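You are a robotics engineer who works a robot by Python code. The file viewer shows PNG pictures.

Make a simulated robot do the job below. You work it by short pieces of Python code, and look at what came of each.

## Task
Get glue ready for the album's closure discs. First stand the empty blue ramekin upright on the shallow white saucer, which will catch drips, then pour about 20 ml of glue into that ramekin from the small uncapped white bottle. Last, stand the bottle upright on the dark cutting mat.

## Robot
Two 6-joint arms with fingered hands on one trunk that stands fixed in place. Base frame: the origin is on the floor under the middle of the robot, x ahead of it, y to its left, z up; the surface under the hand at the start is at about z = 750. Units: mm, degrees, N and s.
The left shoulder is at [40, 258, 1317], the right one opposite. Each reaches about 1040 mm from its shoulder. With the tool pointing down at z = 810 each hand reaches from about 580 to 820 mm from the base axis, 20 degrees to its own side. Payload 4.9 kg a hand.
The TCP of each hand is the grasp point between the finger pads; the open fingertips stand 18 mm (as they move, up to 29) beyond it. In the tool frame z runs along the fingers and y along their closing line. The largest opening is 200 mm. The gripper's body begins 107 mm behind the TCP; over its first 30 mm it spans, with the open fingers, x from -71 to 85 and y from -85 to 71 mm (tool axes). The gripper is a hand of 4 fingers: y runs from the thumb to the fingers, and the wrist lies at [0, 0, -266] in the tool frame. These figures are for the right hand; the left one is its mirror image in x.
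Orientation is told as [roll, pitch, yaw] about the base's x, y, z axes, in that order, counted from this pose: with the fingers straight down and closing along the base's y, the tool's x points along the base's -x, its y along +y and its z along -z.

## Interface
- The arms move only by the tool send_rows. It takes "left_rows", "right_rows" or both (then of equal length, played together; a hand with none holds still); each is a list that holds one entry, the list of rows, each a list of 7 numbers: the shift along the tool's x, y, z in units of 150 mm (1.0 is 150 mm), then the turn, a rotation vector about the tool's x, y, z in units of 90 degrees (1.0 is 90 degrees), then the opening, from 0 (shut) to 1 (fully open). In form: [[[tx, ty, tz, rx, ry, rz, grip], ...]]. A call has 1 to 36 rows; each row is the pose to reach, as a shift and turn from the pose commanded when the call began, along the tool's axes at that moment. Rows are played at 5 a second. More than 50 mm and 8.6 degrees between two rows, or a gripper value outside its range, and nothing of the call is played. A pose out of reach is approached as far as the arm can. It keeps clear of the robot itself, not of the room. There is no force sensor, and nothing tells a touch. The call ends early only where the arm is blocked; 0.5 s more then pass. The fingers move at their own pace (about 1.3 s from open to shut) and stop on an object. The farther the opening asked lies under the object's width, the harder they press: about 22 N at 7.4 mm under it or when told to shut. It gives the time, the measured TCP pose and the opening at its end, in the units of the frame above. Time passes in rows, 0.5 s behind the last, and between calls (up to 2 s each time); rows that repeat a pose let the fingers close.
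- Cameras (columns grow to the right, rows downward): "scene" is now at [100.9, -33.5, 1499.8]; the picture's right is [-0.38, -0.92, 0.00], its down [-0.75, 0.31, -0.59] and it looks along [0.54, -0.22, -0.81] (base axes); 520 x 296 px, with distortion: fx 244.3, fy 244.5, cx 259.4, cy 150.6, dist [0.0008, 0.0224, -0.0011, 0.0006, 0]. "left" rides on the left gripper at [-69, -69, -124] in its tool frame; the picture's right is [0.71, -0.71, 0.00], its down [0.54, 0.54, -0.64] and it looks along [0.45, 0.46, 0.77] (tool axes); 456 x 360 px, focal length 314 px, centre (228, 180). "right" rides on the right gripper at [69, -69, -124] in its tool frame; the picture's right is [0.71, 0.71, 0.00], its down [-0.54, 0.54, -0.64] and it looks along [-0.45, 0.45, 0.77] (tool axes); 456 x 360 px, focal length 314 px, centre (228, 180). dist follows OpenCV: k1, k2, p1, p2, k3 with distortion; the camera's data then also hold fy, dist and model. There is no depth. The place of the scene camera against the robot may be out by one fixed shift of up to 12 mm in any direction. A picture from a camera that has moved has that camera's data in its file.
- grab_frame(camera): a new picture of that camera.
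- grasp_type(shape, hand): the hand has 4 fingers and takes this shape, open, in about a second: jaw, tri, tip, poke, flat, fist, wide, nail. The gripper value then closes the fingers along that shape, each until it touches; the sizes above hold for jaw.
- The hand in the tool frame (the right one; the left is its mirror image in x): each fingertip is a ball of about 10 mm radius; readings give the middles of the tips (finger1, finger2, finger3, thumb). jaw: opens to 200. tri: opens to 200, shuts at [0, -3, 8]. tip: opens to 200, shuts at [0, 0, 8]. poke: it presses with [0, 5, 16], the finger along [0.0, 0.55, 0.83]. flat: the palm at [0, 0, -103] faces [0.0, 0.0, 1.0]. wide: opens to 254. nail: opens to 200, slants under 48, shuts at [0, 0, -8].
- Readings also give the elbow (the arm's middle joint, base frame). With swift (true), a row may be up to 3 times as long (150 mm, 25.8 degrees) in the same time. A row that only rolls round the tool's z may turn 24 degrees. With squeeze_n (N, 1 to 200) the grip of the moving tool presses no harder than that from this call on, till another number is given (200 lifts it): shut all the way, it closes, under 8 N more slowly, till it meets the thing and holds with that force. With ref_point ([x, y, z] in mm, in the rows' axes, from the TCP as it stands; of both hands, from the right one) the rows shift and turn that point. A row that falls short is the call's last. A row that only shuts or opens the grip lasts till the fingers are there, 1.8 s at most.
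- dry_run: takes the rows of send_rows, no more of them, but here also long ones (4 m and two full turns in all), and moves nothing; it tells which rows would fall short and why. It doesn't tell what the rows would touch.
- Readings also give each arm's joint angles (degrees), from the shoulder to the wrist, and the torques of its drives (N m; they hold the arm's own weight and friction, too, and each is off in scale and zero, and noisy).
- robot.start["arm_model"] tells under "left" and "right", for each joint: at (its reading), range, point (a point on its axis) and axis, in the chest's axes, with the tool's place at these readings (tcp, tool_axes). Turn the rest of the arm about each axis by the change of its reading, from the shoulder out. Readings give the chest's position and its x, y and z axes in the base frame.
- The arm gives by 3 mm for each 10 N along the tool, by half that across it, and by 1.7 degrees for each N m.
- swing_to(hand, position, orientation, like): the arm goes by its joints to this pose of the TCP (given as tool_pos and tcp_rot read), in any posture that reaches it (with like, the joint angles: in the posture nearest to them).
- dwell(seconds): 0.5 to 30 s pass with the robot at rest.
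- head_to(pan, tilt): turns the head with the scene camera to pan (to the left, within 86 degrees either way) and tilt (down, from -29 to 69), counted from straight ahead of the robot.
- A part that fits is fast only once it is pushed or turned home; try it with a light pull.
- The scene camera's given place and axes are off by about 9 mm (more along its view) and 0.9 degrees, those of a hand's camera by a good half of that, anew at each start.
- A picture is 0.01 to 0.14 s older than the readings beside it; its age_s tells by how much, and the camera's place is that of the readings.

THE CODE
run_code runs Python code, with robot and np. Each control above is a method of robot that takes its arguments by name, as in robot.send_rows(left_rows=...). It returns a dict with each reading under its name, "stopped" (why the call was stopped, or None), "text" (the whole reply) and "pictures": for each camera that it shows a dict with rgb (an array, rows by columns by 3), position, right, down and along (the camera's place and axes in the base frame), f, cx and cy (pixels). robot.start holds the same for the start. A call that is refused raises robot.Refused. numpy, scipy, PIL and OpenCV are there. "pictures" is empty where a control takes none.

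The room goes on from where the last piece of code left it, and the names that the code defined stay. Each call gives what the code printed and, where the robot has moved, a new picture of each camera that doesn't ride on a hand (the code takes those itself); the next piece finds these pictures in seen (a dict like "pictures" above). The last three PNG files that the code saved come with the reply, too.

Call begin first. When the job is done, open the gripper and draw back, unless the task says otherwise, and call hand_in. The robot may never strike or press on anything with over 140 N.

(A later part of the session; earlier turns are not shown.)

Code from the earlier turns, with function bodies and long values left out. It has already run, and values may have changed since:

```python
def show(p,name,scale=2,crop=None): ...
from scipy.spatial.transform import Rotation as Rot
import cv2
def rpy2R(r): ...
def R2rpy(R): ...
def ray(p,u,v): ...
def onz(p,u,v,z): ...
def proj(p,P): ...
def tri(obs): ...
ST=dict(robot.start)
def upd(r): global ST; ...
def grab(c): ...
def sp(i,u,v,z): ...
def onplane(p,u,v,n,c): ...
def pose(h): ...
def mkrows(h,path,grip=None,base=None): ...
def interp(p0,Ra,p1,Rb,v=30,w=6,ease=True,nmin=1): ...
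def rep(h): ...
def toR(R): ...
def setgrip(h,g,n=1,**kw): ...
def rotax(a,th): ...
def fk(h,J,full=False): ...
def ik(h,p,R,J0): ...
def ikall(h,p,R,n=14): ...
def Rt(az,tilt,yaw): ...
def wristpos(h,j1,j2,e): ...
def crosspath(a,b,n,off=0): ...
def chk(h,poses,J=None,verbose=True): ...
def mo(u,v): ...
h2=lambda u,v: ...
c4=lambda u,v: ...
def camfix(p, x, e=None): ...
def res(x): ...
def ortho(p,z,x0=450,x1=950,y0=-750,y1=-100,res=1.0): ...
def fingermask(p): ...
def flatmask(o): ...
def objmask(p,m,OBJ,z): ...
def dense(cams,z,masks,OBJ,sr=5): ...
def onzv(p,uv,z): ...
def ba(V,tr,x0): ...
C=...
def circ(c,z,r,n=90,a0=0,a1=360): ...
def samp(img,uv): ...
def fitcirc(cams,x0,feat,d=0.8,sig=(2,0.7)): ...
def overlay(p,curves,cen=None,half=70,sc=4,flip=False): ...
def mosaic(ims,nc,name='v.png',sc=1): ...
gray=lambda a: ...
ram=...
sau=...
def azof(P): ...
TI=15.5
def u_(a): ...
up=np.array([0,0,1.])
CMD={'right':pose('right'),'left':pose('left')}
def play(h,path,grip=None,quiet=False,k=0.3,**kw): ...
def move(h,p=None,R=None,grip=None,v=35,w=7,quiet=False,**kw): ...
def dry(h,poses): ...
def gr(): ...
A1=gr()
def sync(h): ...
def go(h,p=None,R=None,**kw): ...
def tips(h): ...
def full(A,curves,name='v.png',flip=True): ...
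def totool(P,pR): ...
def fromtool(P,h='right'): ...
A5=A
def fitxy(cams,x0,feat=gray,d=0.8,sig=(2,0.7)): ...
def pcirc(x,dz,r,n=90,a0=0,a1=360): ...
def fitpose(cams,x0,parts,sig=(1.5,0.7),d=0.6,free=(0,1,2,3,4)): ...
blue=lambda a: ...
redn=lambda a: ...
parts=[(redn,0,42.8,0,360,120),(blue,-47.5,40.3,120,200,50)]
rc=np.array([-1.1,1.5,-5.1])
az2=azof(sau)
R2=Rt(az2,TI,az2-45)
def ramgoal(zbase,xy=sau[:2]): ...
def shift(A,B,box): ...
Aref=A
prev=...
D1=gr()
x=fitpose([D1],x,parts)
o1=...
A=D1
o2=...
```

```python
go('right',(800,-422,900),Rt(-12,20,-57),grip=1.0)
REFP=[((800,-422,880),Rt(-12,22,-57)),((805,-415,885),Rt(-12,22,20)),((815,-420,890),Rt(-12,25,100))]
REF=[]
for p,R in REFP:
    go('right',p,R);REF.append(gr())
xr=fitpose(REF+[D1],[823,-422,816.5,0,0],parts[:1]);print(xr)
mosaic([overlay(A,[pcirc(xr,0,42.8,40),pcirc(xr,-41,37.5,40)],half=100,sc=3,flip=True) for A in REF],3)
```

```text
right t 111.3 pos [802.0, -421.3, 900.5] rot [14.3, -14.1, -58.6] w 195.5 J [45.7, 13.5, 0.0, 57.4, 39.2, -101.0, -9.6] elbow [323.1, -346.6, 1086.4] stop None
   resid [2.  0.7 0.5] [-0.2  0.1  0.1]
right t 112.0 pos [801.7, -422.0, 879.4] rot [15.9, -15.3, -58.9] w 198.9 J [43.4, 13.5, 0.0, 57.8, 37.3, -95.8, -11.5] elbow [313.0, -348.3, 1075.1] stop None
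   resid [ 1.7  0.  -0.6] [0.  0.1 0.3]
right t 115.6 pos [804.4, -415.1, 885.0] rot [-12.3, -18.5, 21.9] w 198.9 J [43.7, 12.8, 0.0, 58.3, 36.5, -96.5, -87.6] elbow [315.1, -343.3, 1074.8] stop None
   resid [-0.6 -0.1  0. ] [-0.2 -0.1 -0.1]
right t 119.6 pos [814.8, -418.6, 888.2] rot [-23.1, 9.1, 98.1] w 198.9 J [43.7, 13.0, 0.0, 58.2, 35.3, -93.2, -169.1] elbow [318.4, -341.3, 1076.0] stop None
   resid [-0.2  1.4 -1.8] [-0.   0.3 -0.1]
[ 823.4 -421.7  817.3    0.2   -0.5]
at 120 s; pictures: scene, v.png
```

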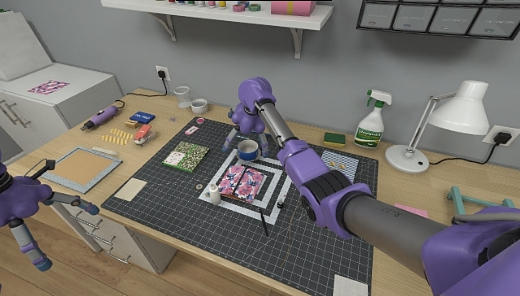

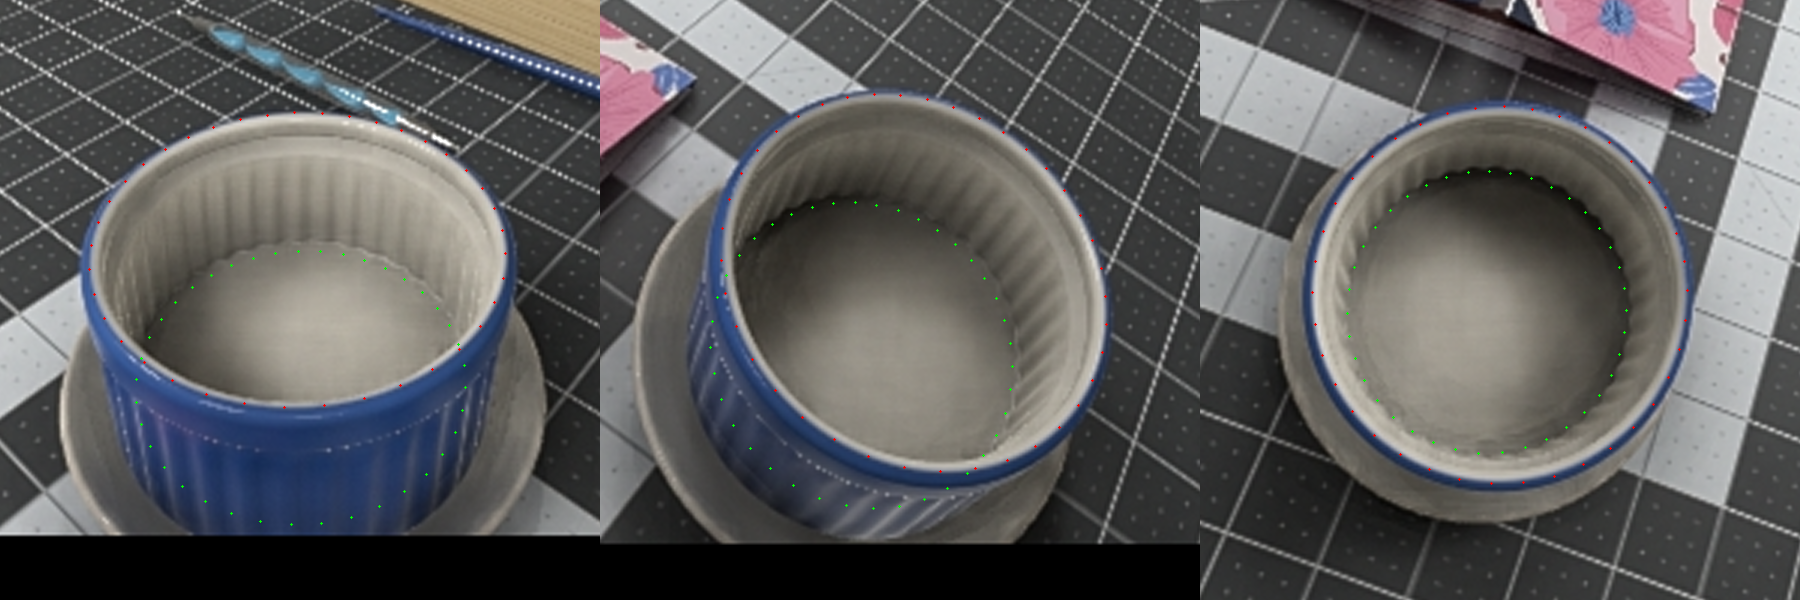

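```python
def unwrap_floor(A,x,dz,r0=25,r1=45,sc=10):
    a=np.radians(np.arange(0,360,0.3));r=np.arange(r1,r0,-1/sc)
    Rr=Rot.from_rotvec(np.radians([x[3],x[4],0])).as_matrix()
    aa,rr=np.meshgrid(a,r);P=x[:3]+np.c_[(rr*np.cos(aa)).ravel(),(rr*np.sin(aa)).ravel(),np.full(aa.size,dz)]@Rr.T
    uv=proj(A,P).reshape(*aa.shape,2).astype(np.float32)
    o=cv2.remap(np.asarray(A['rgb']).astype(np.uint8),uv[...,0],uv[...,1],cv2.INTER_CUBIC)
    for k in range(r0,r1+1): cv2.line(o,(0,int((r1-k)*sc)),(15 if k%5 else 40,int((r1-k)*sc)),(255,0,0),1)
    for c in range(100,1200,100):
        for k in (35,38,40): cv2.circle(o,(c,int((r1-k)*sc)),1,(255,0,0),-1)
    return o
XV=[]
for A,x0 in [(A1,[*ram[:3],0,0]),(REF[2],xr),(REF[1],xr),(REF[0],xr),(A5,[744.2,-547.8,799.4,0,0])]:
    XV.append((A,fitpose([A],x0,parts[:1],free=(0,1,2))));print(XV[-1][1])
mosaic([np.clip(unwrap_floor(A,x,-40.5).astype(float)*1.4,0,255) for A,x in XV],1,sc=1.2)
```

```text
[ 745.  -611.7  799.8    0.     0. ]
[ 823.  -421.6  815.9    0.2   -0.5]
[ 823.7 -421.6  816.8    0.2   -0.5]
[ 823.4 -421.8  817.2    0.2   -0.5]
[ 744.9 -548.   799.1    0.     0. ]
at 120 s; pictures: v.png
```

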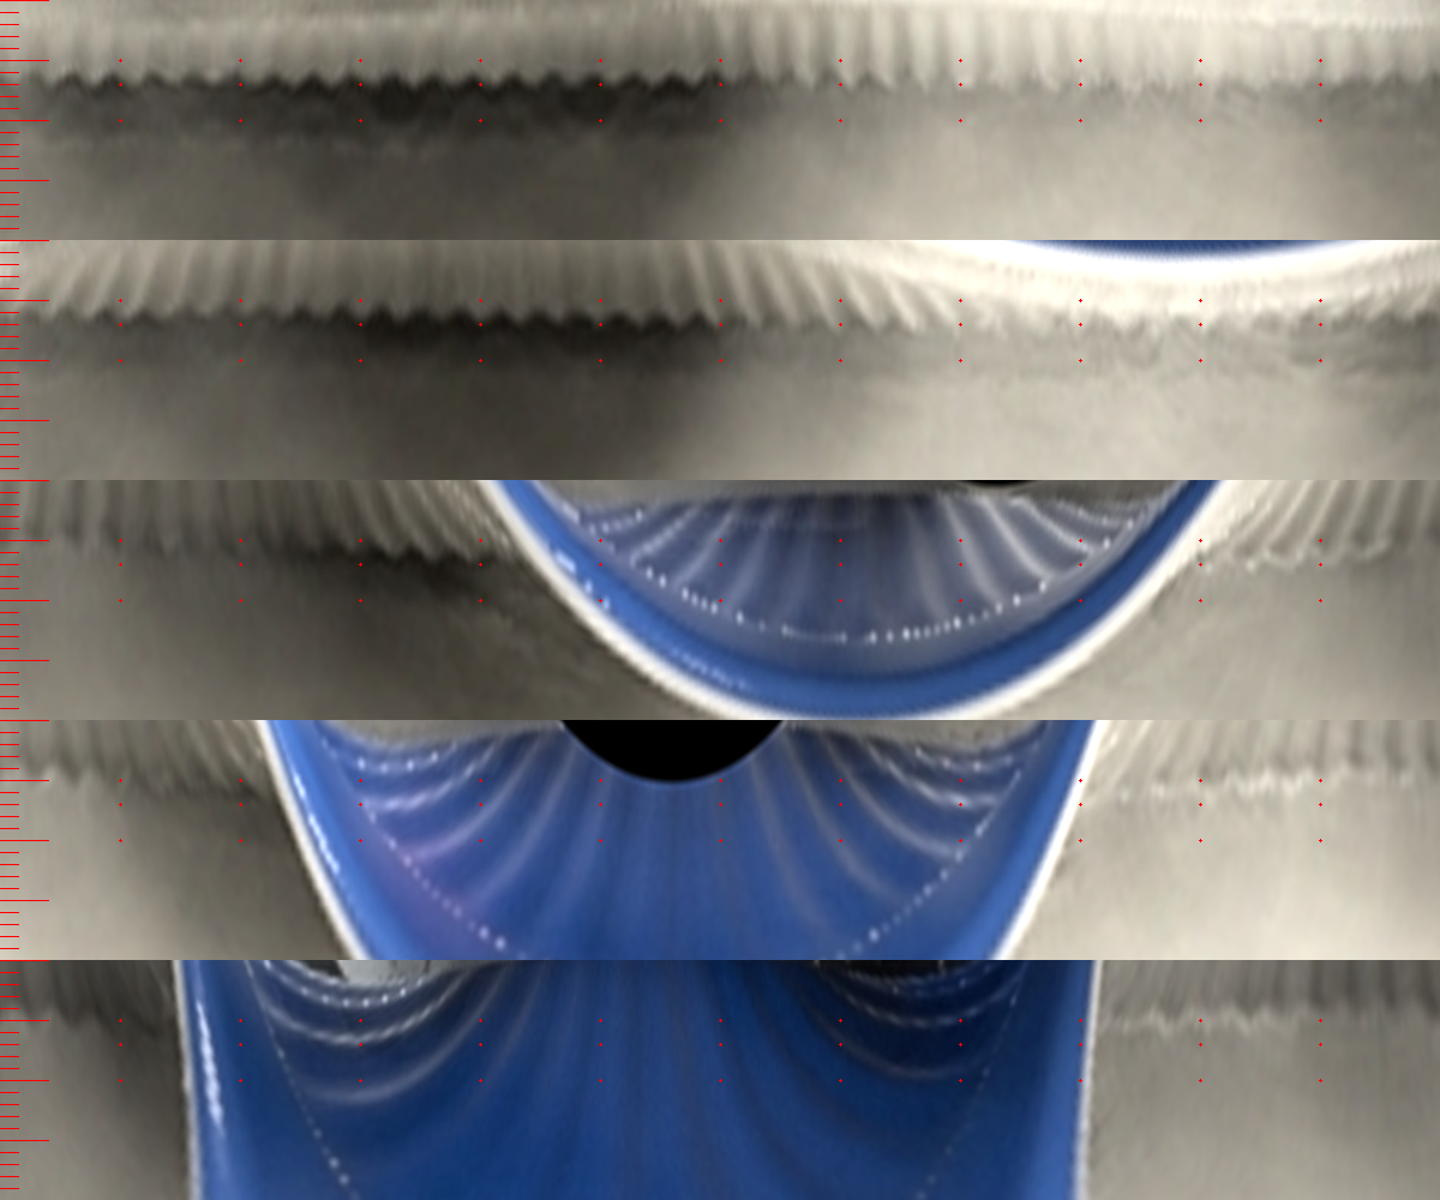

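```python
camT=np.array([69,-69,-124.])
bot=np.array([673.6,-198.6,846.6])
Rv=Rt(-15,20,118)
Pv=np.array([bot[0],bot[1],1005.])-Rv@camT;print(Pv)
seq=[((770,-390,930),Rt(-12,22,90)),(Pv+[0,0,70],Rv),(Pv,Rv)]
w,_=chk('right',seq)
if w<1:
    for p,R in seq[:2]: go('right',p,R)
    Bv0=gr()
    go('right',*seq[2],v=15)
    Bv1=gr()
    print(Bv1['position'])
    mosaic([overlay(A,[circ(bot,bot[2],9,12)],half=60,sc=7) for A in (Bv0,Bv1)],2)
```

```text
[ 626.9 -182.6  855.1]
  J [  39.    12.4    0.    73.4   43.3 -110.8 -148.5] err 0.0 elbow [ 294. -338. 1053.] wrist [ 673. -369. 1176.]
  J [  18.9  -18.6    0.   103.7   21.3 -127.7 -168.9] err 0.0 elbow [ 185. -139.  991.] wrist [ 539. -159. 1175.]
  J [  15.3  -16.3    0.    98.4   17.6 -116.1 -172. ] err 4.3 elbow [ 165. -153.  978.] wrist [ 543. -161. 1107.]
at 120 s; pictures: none, as the robot has not moved
```

```python
Rv=Rt(-15,17,105)
Pv=np.array([bot[0],bot[1],1005.])-Rv@camT;print(Pv)
seq=[((770,-390,930),Rt(-12,22,90)),(Pv+[0,0,60],Rv),(Pv,Rv)]
w,_=chk('right',seq);r=dry('right',seq)
if w<1 and 'every row' in r['text']:
    for p,R in seq[:2]: go('right',p,R)
    Bv0=gr()
    go('right',*seq[2],v=15)
    Bv1=gr()
    print(Bv1['position'])
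    mosaic([overlay(A,[circ(bot,bot[2],9,12)],half=60,sc=7) for A in (Bv0,Bv1)],2)
```

```text
[ 628.1 -160.3  858.9]
  J [  39.    12.4    0.    73.4   43.3 -110.8 -148.5] err 0.0 elbow [ 294. -338. 1053.] wrist [ 673. -369. 1176.]
  J [  20.7  -20.6    0.   100.1   21.3 -129.9 -153.4] err 0.0 elbow [ 193. -127. 1000.] wrist [ 553. -140. 1173.]
  J [  17.   -19.     0.    96.1   16.6 -118.5 -158.1] err 0.0 elbow [ 174. -137.  987.] wrist [ 553. -140. 1113.]
right hand would fall short: row 2, 3 (row 2: the arm would meet the robot's body; short by 56.0 mm and 4.0 degrees; no clear posture reaches the last pose from here; it does with the tool turned by [7.0, 13.0, 1.0] degrees about the base axes)
right fingertips at the last pose, as now bent (base frame): [[656.0, -267.0, 868.0], [528.0, -191.0, 824.0], [604.0, -56.0, 835.0], [732.0, -132.0, 880.0]]
at 120 s; pictures: scene
```

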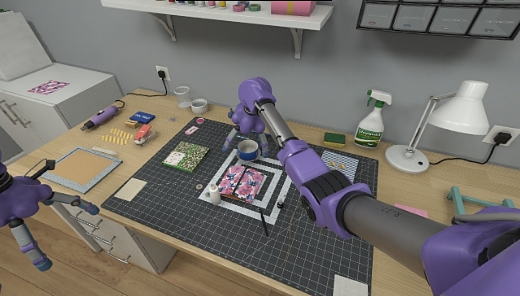

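```python
Rv=Rt(60,18,-160)
Pv=np.array([bot[0],bot[1],1000.])-Rv@camT;print(Pv)
seq=[((760,-380,930),Rt(-12,20,10)),((710,-320,930),Rt(0,18,-80)),(Pv+[0,0,60],Rv),(Pv,Rv)]
w,_=chk('right',seq);r=dry('right',seq)
if w<1 and 'every row' in r['text']:
    for p,R in seq[:2]: go('right',p,R)
    Bs0=gr()
    go('right',*seq[2])
    Bv0=gr()
    go('right',*seq[3],v=15)
    Bv1=gr()
    print(Bv1['position'])
    mosaic([overlay(A,[circ(bot,bot[2],9,12)],half=60,sc=7) for A in (Bv0,Bv1)],2)
```

```text
[ 653.9 -249.7  852. ]
  J [  38.8   11.6    0.    74.4   44.9 -114.8  -66.1] err 0.0 elbow [ 294. -333. 1051.] wrist [ 671. -361. 1180.]
  J [  32.1    8.3    0.    86.6   52.4 -125.6   33.7] err 0.0 elbow [ 263. -312. 1020.] wrist [ 628. -320. 1183.]
  J [  28.8    8.7    0.    89.    77.6 -138.1  128.8] err 0.0 elbow [ 246. -315. 1008.] wrist [ 613. -321. 1165.]
  J [  25.6    8.2    0.    84.8   68.3 -126.   118. ] err 0.0 elbow [ 229. -311.  996.] wrist [ 613. -321. 1105.]
right hand would fall short: row 2, 3, 4 (row 2: joint 6 at its end (1 is at the shoulder); short by 45.0 mm and 161.0 degrees; another posture of the arm reaches the last pose)
right fingertips at the last pose, as now bent (base frame): [[756.0, -214.0, 871.0], [694.0, -348.0, 823.0], [553.0, -282.0, 818.0], [615.0, -148.0, 867.0]]
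at 120 s; pictures: scene
```

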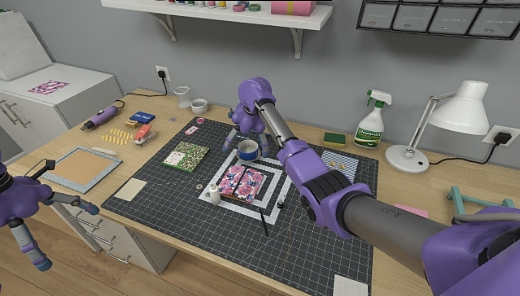

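```python
def dgo(h,p=None,R=None,**kw):
    p=CMD[h][0] if p is None else np.array(p,float);R=CMD[h][1] if R is None else toR(R)
    rows=mkrows(h,[(p,R)],base=CMD[h]);r=robot.dry_run(**{h+'_rows':[rows]})
    if 'every row' not in r['text']: raise Exception(r['text'])
    return go(h,p,R,**kw)
for p,R in seq[:2]: dgo('right',p,R)
Bs0=gr()
dgo('right',*seq[2])
Bv0=gr()
dgo('right',*seq[3],v=15)
Bv1=gr()
print(Bv1['position'])
mosaic([overlay(A,[circ(bot,bot[2],9,12)],half=60,sc=7) for A in (Bv0,Bv1)],2)
```

```text
right t 124.1 pos [759.9, -379.9, 932.0] rot [-7.8, -18.8, 11.3] w 198.9 J [38.4, 11.7, 0.0, 75.0, 45.0, -114.6, -66.1] elbow [291.7, -335.4, 1051.8] stop None
   resid [-0.1  0.1  2. ] [ 0.  -0.3  0. ]
right t 128.7 pos [709.4, -321.0, 930.1] rot [17.6, -3.1, -80.3] w 198.9 J [32.0, 8.4, 0.0, 86.6, 52.6, -125.7, 33.5] elbow [264.0, -310.5, 1023.2] stop None
   resid [-0.6 -1.   0.1] [-0.   0.1  0.2]
right t 132.6 pos [653.1, -250.6, 912.6] rot [-12.0, 13.5, -161.3] w 198.9 J [28.7, 9.0, 0.0, 89.0, 78.0, -138.1, 128.7] elbow [246.9, -317.0, 1008.8] stop None
   resid [-0.8 -0.9  0.6] [0.1 0.2 0.2]
right t 134.3 pos [653.5, -249.4, 852.0] rot [-11.8, 13.6, -161.6] w 198.9 J [25.3, 8.2, 0.0, 84.9, 68.0, -125.7, 118.0] elbow [229.1, -309.1, 998.4] stop None
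   resid [-0.4  0.3 -0. ] [-0.   0.1 -0.2]
[ 670.2 -199.4  992.4]
at 134 s; pictures: scene, v.png
```

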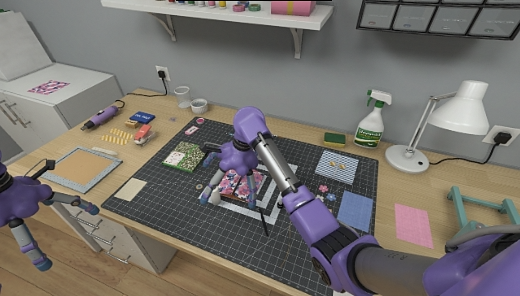

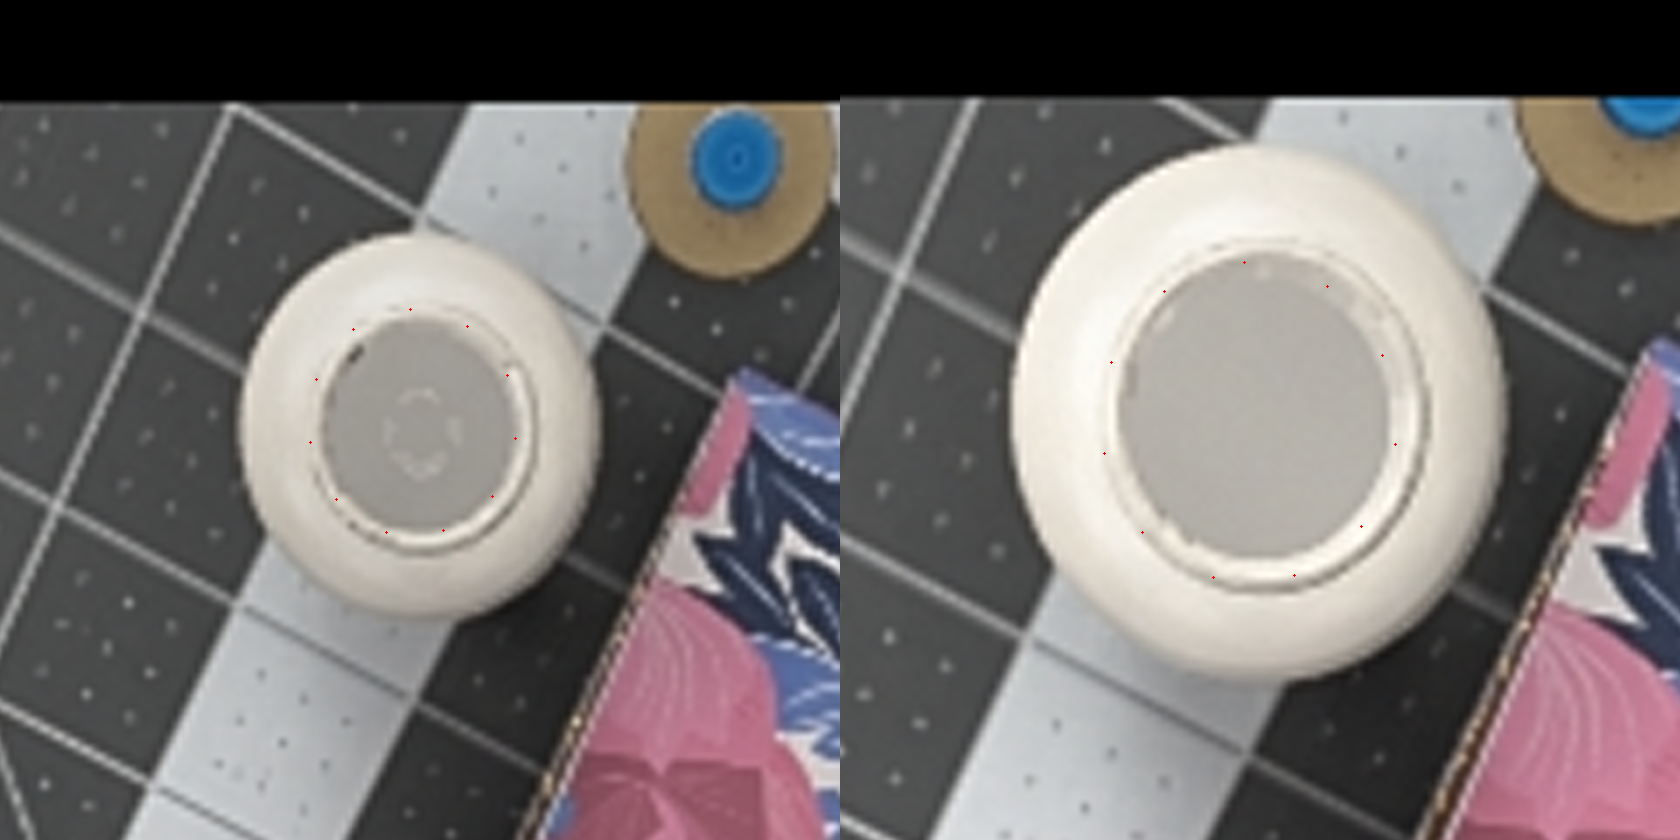

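```python
BV=[Bv0,Bv1]
for dd in (25,45,70,100,140):
    go('right',Pv-dd*u_(65),Rv,quiet=True);BV.append(gr())
def stretch(o,lo=90,hi=240): return np.clip((o.astype(float)-lo)*255/(hi-lo),0,255).astype(np.uint8)
mosaic([stretch(overlay(A,[],cen=bot,half=30,sc=9,flip=True)) for A in BV[1:]],3)
mosaic([overlay(A,[],cen=bot-45*up,half=100,sc=4,flip=True) for A in (BV[-1],Bs0)],2,'o.png')
```

```text
at 138 s; pictures: scene, v.png, o.png
```

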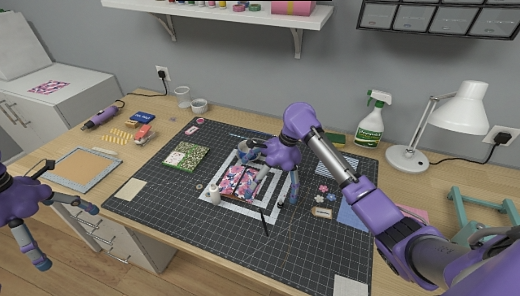

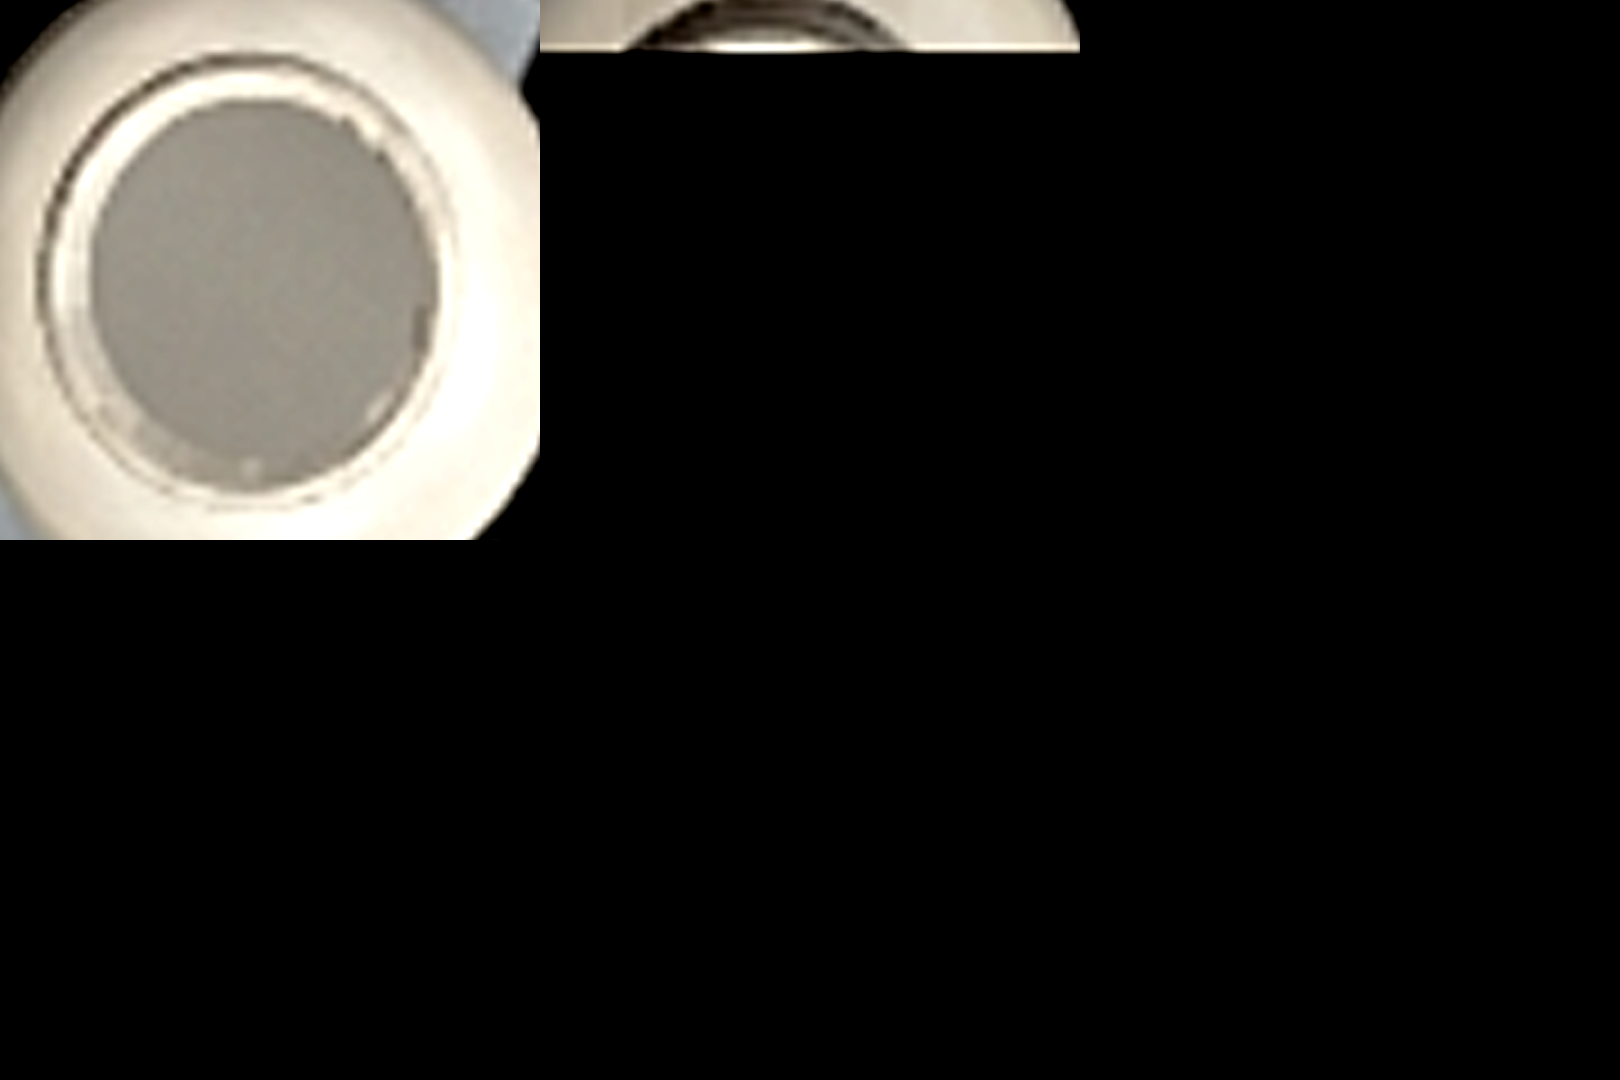

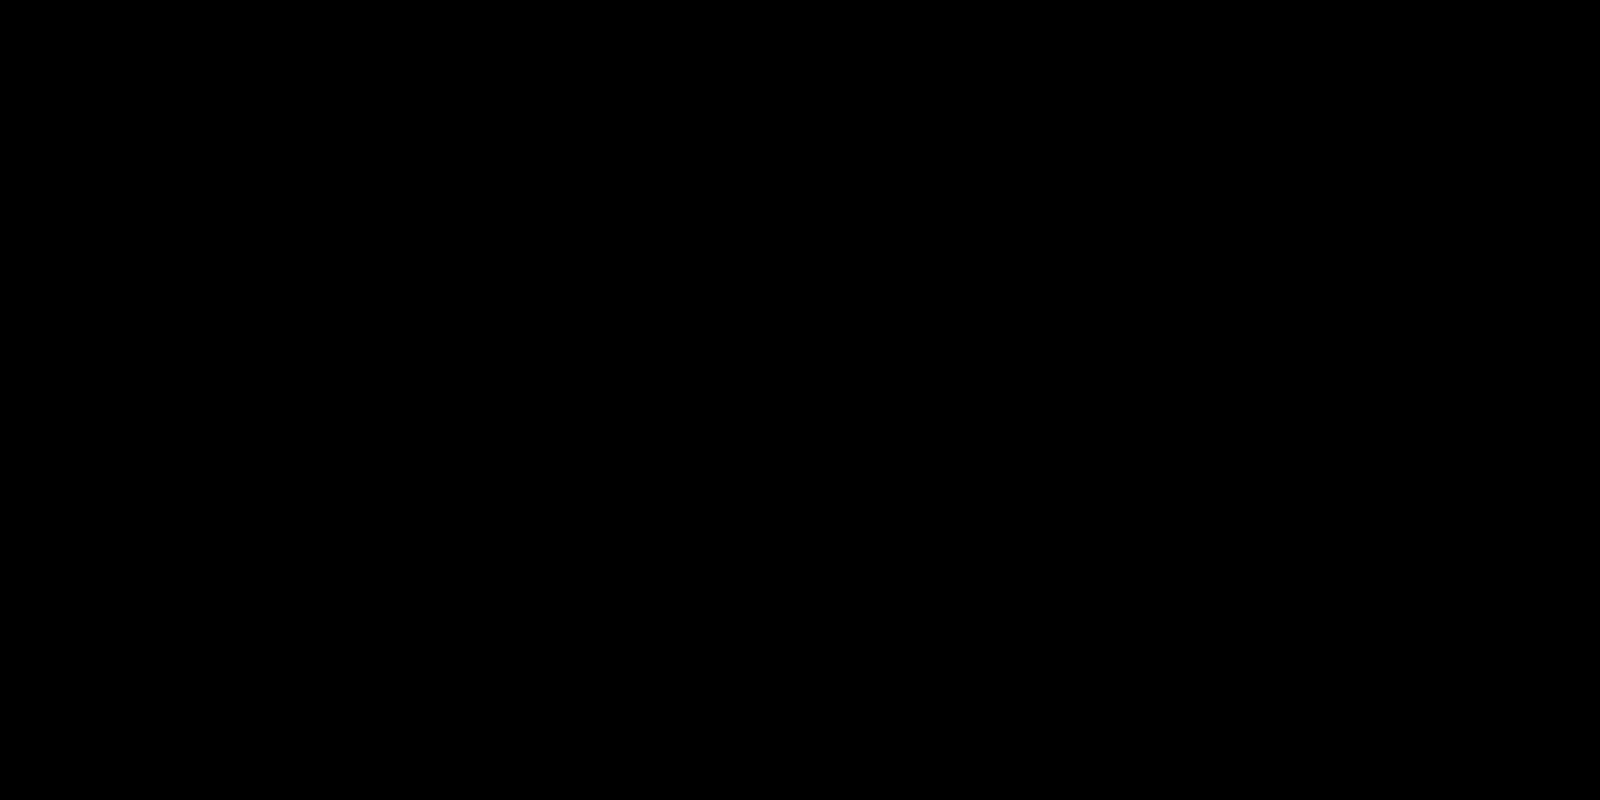

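```python
dgo('right',(650,-330,930),Rt(30,10,-110),quiet=True)
Rv=Rt(0,0,-45)
dgo('right',(690,-205,910),Rv)
BV=[Bv0,Bv1]
for xx,zz in [(742,880),(728,875),(713,875),(697,875),(675,875),(640,870)]:
    dgo('right',(xx,-199,zz),Rv,quiet=True);BV.append(gr())
    d=bot-BV[-1]['position'];print(np.degrees(np.arctan2(np.hypot(d[0],d[1]),-d[2])),d)
mosaic([stretch(overlay(A,[],cen=bot,half=30,sc=9,flip=True),60,240) for A in BV[2:]],3)
mosaic([overlay(A,[],cen=bot-45*up,half=100,sc=4,flip=True) for A in BV[-2:]],2,'o.png')
```

```text
right t 144.7 pos [691.8, -204.1, 911.5] rot [-0.1, 0.0, -44.9] w 198.9 J [41.3, -5.7, 0.0, 70.2, 53.7, -145.7, 15.4] elbow [307.1, -222.8, 1059.4] stop None
   resid [1.8 0.9 1.5] [-0.1  0.1  0.1]
9.172333237043206 [  24.     4.8 -151.5]
14.741761870076973 [  38.1    1.6 -144.7]
20.111468850223318 [  52.8    1.  -144.3]
24.989032682085586 [  68.3    2.6 -146.5]
32.043359010754656 [  91.2   -0.3 -145.6]
41.65004011171381 [ 125.9    1.8 -141.5]
at 149 s; pictures: scene, v.png, o.png
```

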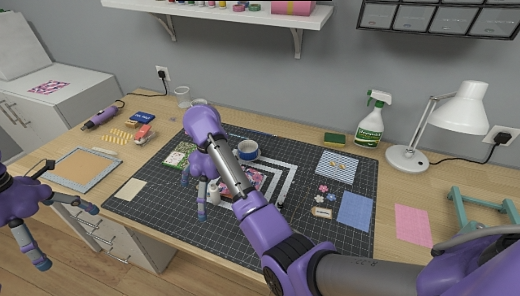

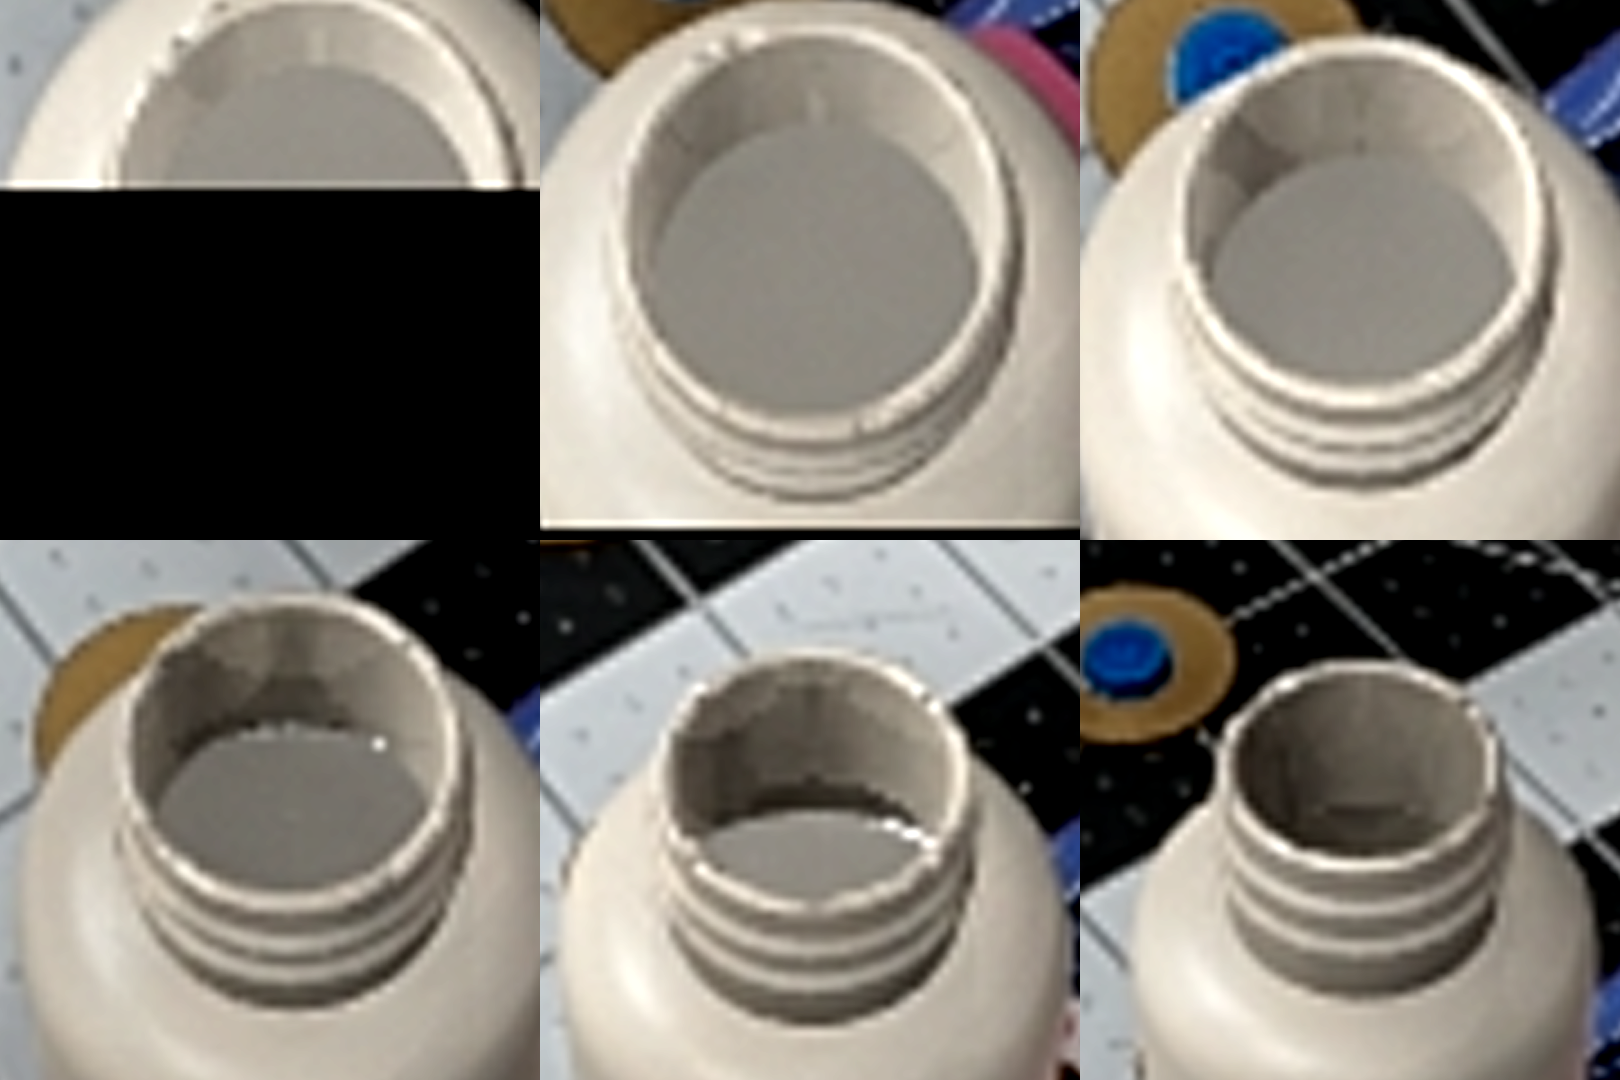

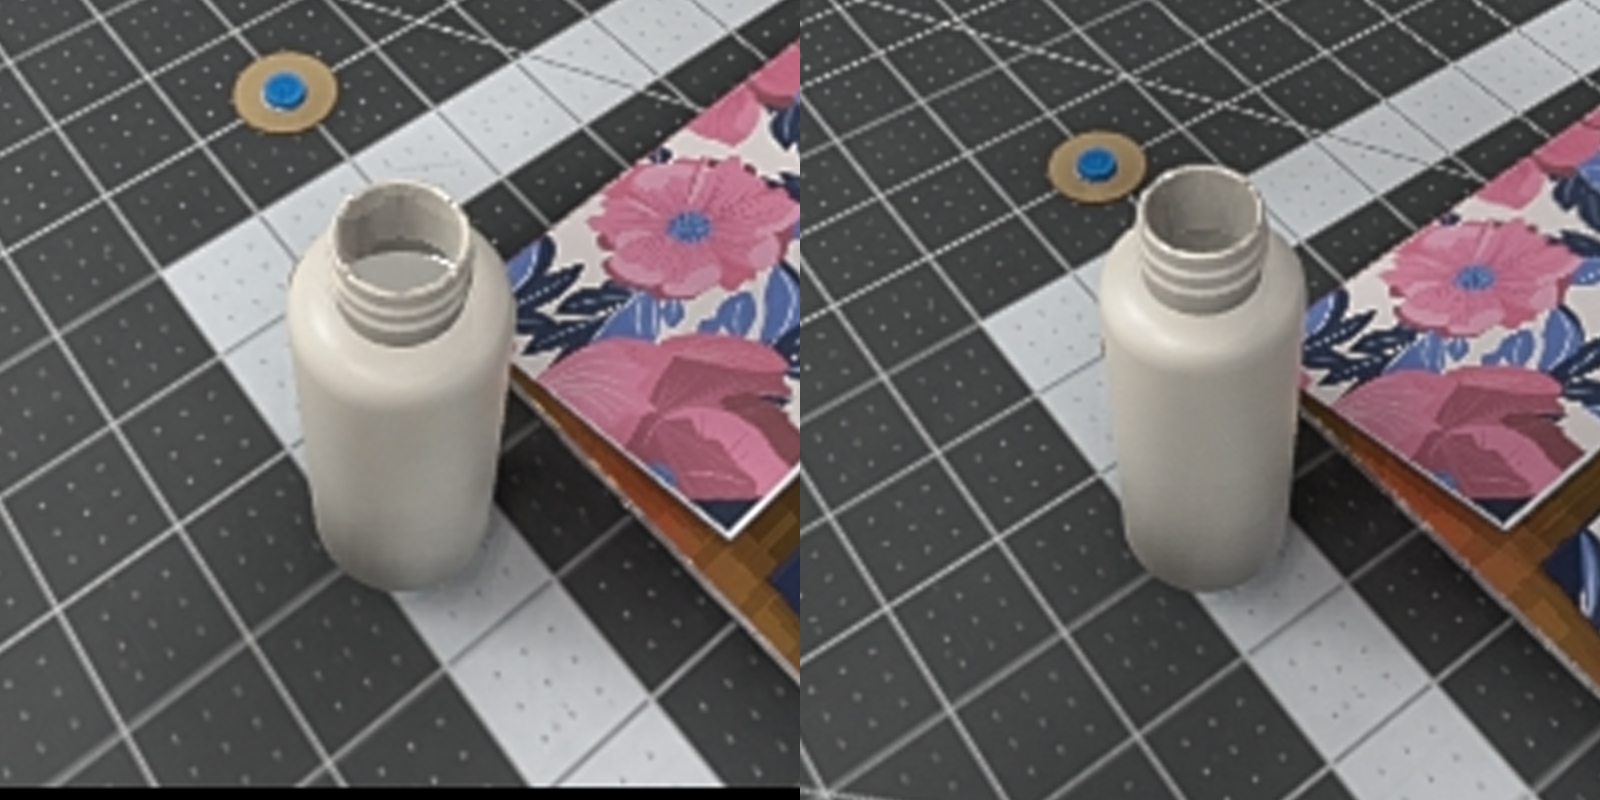

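```python
bm=fitcirc(BV[3:]+[Bv1],[673.6,-198.6,846.6,8.6],lambda a:-a[...,1],d=0.5,sig=(1.0,0.6));print('mouth inner',bm)
# silhouette profile from the last two views: unwrap on plane through axis facing camera
def side(A,c,sc=8,half=30,z0=740,z1=860):
    d=np.array([c[0],c[1],0])-A['position'];d[2]=0;d/=np.linalg.norm(d);l=np.array([d[1],-d[0],0])
    s,z=np.meshgrid(np.arange(-half,half,1/sc),np.arange(z1,z0,-1/sc))
    P=np.array([c[0],c[1],0])+np.outer(s.ravel(),l)+np.outer(z.ravel(),up)
    uv=proj(A,P).reshape(*s.shape,2).astype(np.float32)
    o=cv2.remap(np.asarray(A['rgb']).astype(np.uint8),uv[...,0],uv[...,1],cv2.INTER_CUBIC)
    for zz in range(z0,z1,10):
        for ss in (-20,-15,-10,0,10,15,20): cv2.circle(o,(int((ss+half)*sc),int((z1-zz)*sc)),1,(255,0,0),-1)
    return o
mosaic([side(A,bm) for A in (BV[-1],BV[-2],C[8])],3)
mosaic([stretch(cv2.GaussianBlur(overlay(A,[],cen=bot,half=30,sc=8,flip=True),(0,0),4),135,185) for A in [BV[0],BV[1],BV[3],BV[4],BV[5],BV[6]]],3,'o.png')
```

```text
mouth inner [ 674.1 -198.6  850.6    7.9]
at 149 s; pictures: v.png, o.png
```

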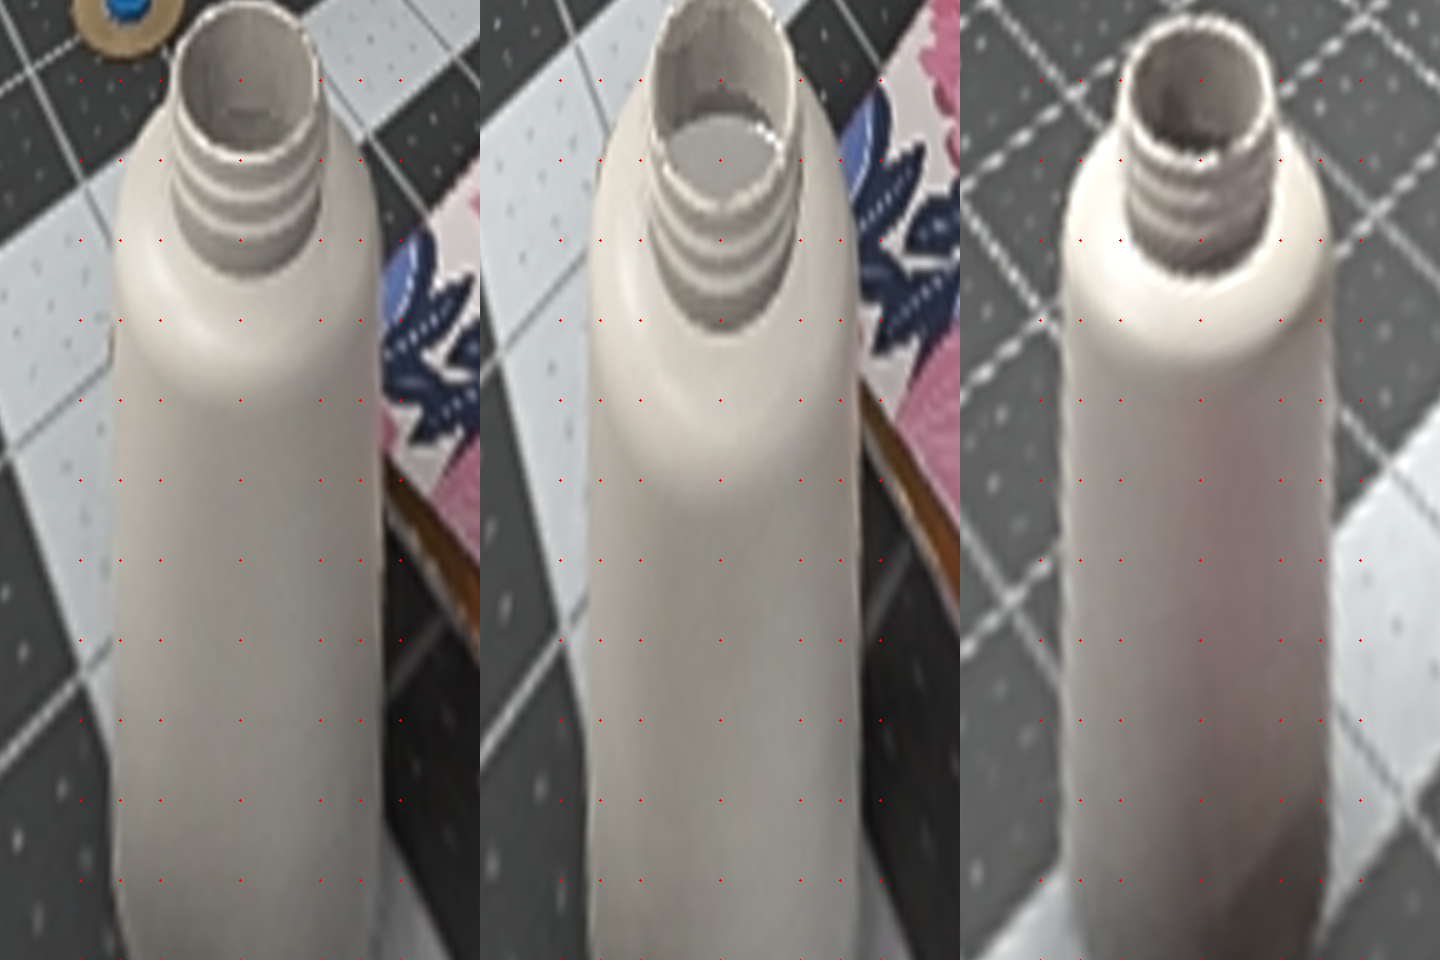

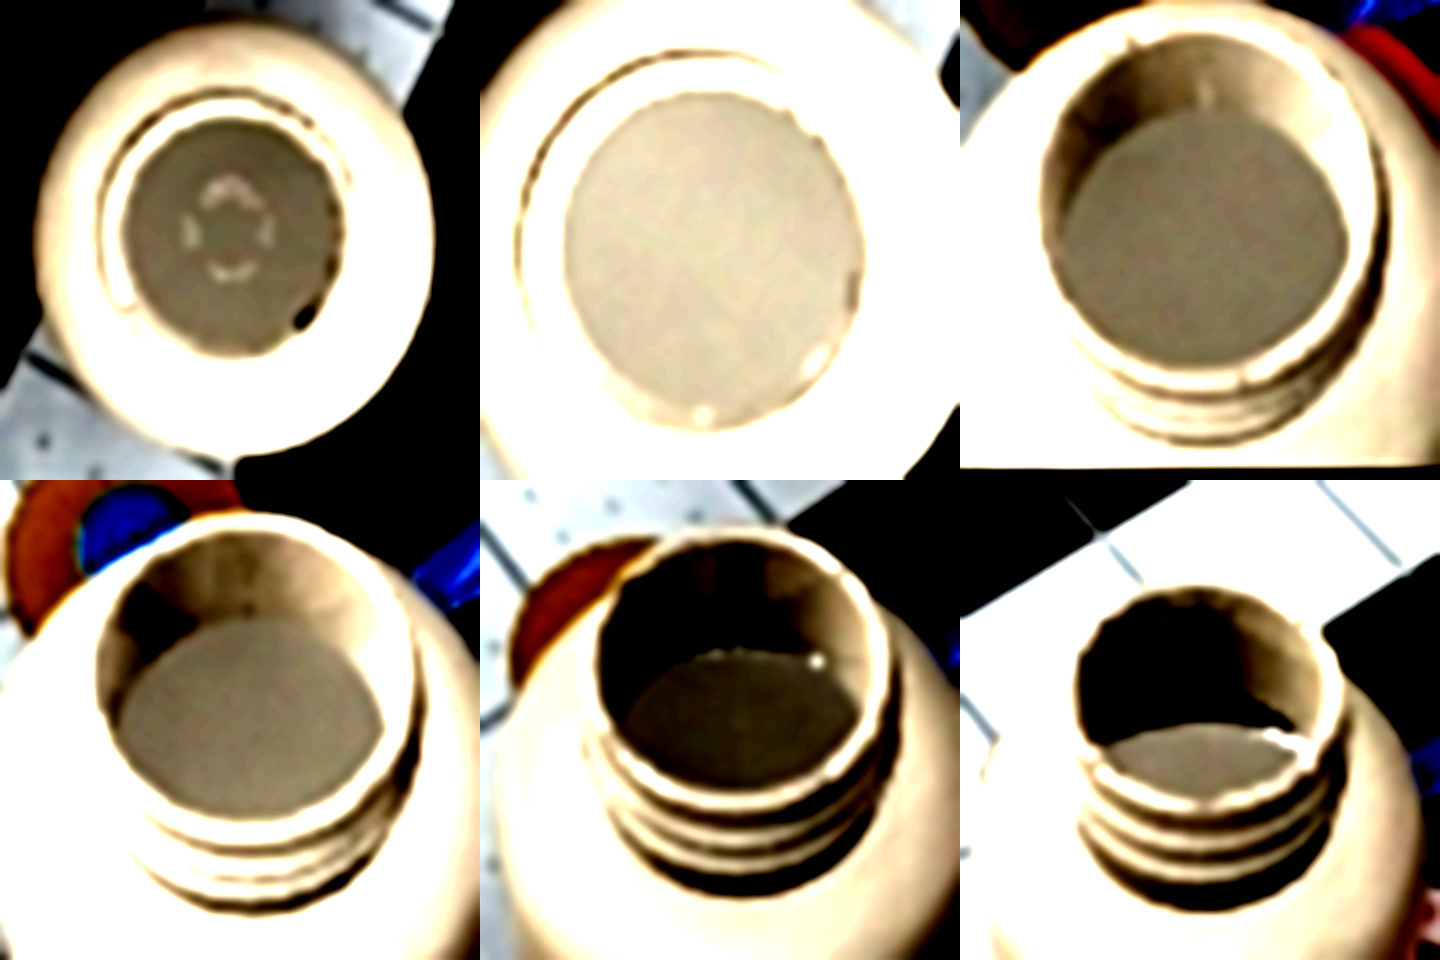

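```python
def binner(z,rb=16.0):
    return np.interp(z,[0,1.5,1.51,4,72,75,78,80.5,82,98],[0,0,13.5,rb,rb,rb-.6,rb-2.6,10.5,7.9,7.9])
zz=np.arange(0.05,98,0.1)
def vret(T,head=0,rb=16.0):
    T=np.radians(T);r=binner(zz,rb)
    # liquid where height below lip+head ; x toward pour side
    x0=7.9-((98-zz)*np.cos(T)+head)/max(np.sin(T),1e-6)
    c=np.clip(x0/np.maximum(r,1e-6),-1,1)
    return np.sum(r*r*(np.arccos(c)-c*np.sqrt(1-c*c)))*0.1/1000
print([(T,round(vret(T),1),round(vret(T,1),1)) for T in (0,30,40,50,55,60,65,70,72,74,76,78,80,82,84,86,88,90)])
BETA=12.;HR=50.
def bottle_pose(T,az,lip,beta=BETA):
    # tool pose for bottle tilt T (mouth toward az+180), lip at 'lip'
    R=Rt(az,T-beta,az+135+180)
    return R
# camera must be on the side away from the pour: far side when tool tilts toward az
for az in (-55,15,25,35):
  for yawoff in (135,):
    print('az',az)
    for J0 in ([35,20,0,70,50,-100,150],[35,20,0,70,50,-100,-150]):
      J=np.array(J0,float);out=[]
      for T in (35,50,65,80,90):
        R=Rt(az,T-BETA,az+135)
        b=np.cos(np.radians(T))*up-np.sin(np.radians(T))*u_(az)
        ring=np.array([823,-422,875.])-(98-HR)*b
        J,e=ik('right',ring-8*R[:,2],R,J);out.append((J.round().tolist(),round(e,1)))
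      print(out)
```

```text
[(0, np.float64(65.3), np.float64(65.3)), (30, np.float64(64.5), np.float64(64.7)), (40, np.float64(64.0), np.float64(64.3)), (50, np.float64(63.0), np.float64(63.6)), (55, np.float64(61.9), np.float64(62.5)), (60, np.float64(60.2), np.float64(61.0)), (65, np.float64(57.7), np.float64(58.8)), (70, np.float64(53.8), np.float64(55.3)), (72, np.float64(51.7), np.float64(53.4)), (74, np.float64(49.0), np.float64(50.9)), (76, np.float64(45.5), np.float64(47.8)), (78, np.float64(41.2), np.float64(43.7)), (80, np.float64(36.5), np.float64(39.0)), (82, np.float64(31.5), np.float64(34.1)), (84, np.float64(26.4), np.float64(29.1)), (86, np.float64(21.5), np.float64(24.0)), (88, np.float64(16.6), np.float64(19.1)), (90, np.float64(12.1), np.float64(14.4))]
az -55
[([70.0, 14.0, 0.0, 2.0, 24.0, -60.0, 172.0], np.float64(83.2)), ([70.0, 13.0, 0.0, 2.0, 15.0, -51.0, 172.0], np.float64(99.1)), ([69.0, 12.0, 0.0, 2.0, 5.0, -42.0, 172.0], np.float64(122.9)), ([67.0, 12.0, 0.0, 2.0, -5.0, -29.0, 172.0], np.float64(150.9)), ([65.0, 12.0, 0.0, 2.0, -12.0, -18.0, 172.0], np.float64(170.6))]
[([68.0, 7.0, 0.0, 10.0, 4.0, -73.0, -151.0], np.float64(3.1)), ([52.0, 4.0, 0.0, 35.0, -8.0, -77.0, -144.0], np.float64(0.0)), ([45.0, 2.0, 0.0, 41.0, -28.0, -70.0, -137.0], np.float64(0.0)), ([43.0, -0.0, 0.0, 38.0, -52.0, -64.0, -122.0], np.float64(0.0)), ([44.0, -1.0, 0.0, 30.0, -70.0, -64.0, -107.0], np.float64(0.0))]
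az 15
[([58.0, 14.0, 0.0, 27.0, 41.0, -77.0, 126.0], np.float64(0.0)), ([43.0, 17.0, 0.0, 48.0, 50.0, -69.0, 122.0], np.float64(0.0)), ([34.0, 20.0, 0.0, 55.0, 59.0, -53.0, 111.0], np.float64(0.0)), ([29.0, 20.0, 0.0, 56.0, 79.0, -37.0, 86.0], np.float64(0.0)), ([28.0, 20.0, 0.0, 52.0, 106.0, -31.0, 58.0], np.float64(0.0))]
[([46.0, 7.0, 0.0, 54.0, 26.0, -99.0, -172.0], np.float64(160.4)), ([69.0, 17.0, 0.0, 2.0, -159.0, 57.0, -109.0], np.float64(30.0)), ([64.0, 19.0, 0.0, 2.0, -128.0, 50.0, -133.0], np.float64(46.1)), ([58.0, 20.0, 0.0, 2.0, -89.0, 51.0, -167.0], np.float64(45.9)), ([28.0, 20.0, 0.0, 52.0, -90.0, 31.0, -138.0], np.float64(0.0))]
az 25
[([64.0, 15.0, 0.0, 16.0, 44.0, -75.0, 111.0], np.float64(0.0)), ([47.0, 18.0, 0.0, 41.0, 59.0, -72.0, 109.0], np.float64(0.0)), ([38.0, 21.0, 0.0, 48.0, 73.0, -59.0, 96.0], np.float64(0.0)), ([34.0, 22.0, 0.0, 47.0, 95.0, -48.0, 73.0], np.float64(0.0)), ([34.0, 22.0, 0.0, 41.0, 116.0, -47.0, 53.0], np.float64(0.0))]
[([45.0, 9.0, 0.0, 60.0, 40.0, -110.0, -172.0], np.float64(190.3)), ([64.0, 20.0, 0.0, 2.0, -148.0, 43.0, -118.0], np.float64(99.8)), ([64.0, 20.0, 0.0, 2.0, -127.0, 57.0, -144.0], np.float64(30.0)), ([59.0, 21.0, 0.0, 2.0, -98.0, 59.0, -168.0], np.float64(27.5)), ([34.0, 22.0, 0.0, 41.0, -88.0, 47.0, -152.0], np.float64(0.0))]
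az 35
[([67.0, 16.0, 0.0, 10.0, 46.0, -74.0, 98.0], np.float64(5.4)), ([68.0, 19.0, 0.0, 2.0, 63.0, -65.0, 80.0], np.float64(7.7)), ([64.0, 21.0, 0.0, 2.0, 86.0, -64.0, 62.0], np.float64(13.2)), ([59.0, 22.0, 0.0, 2.0, 111.0, -66.0, 46.0], np.float64(8.6)), ([56.0, 22.0, 0.0, 2.0, 126.0, -69.0, 37.0], np.float64(0.4))]
[([44.0, 12.0, 0.0, 64.0, 55.0, -124.0, -172.0], np.float64(217.4)), ([38.0, 12.0, 0.0, 71.0, 44.0, -105.0, -172.0], np.float64(226.5)), ([45.0, 22.0, 0.0, 36.0, -134.0, 67.0, -134.0], np.float64(0.0)), ([43.0, 23.0, 0.0, 32.0, -108.0, 62.0, -151.0], np.float64(0.0)), ([47.0, 22.0, 0.0, 19.0, -92.0, 65.0, -170.0], np.float64(0.0))]
at 149 s; pictures: none, as the robot has not moved
```

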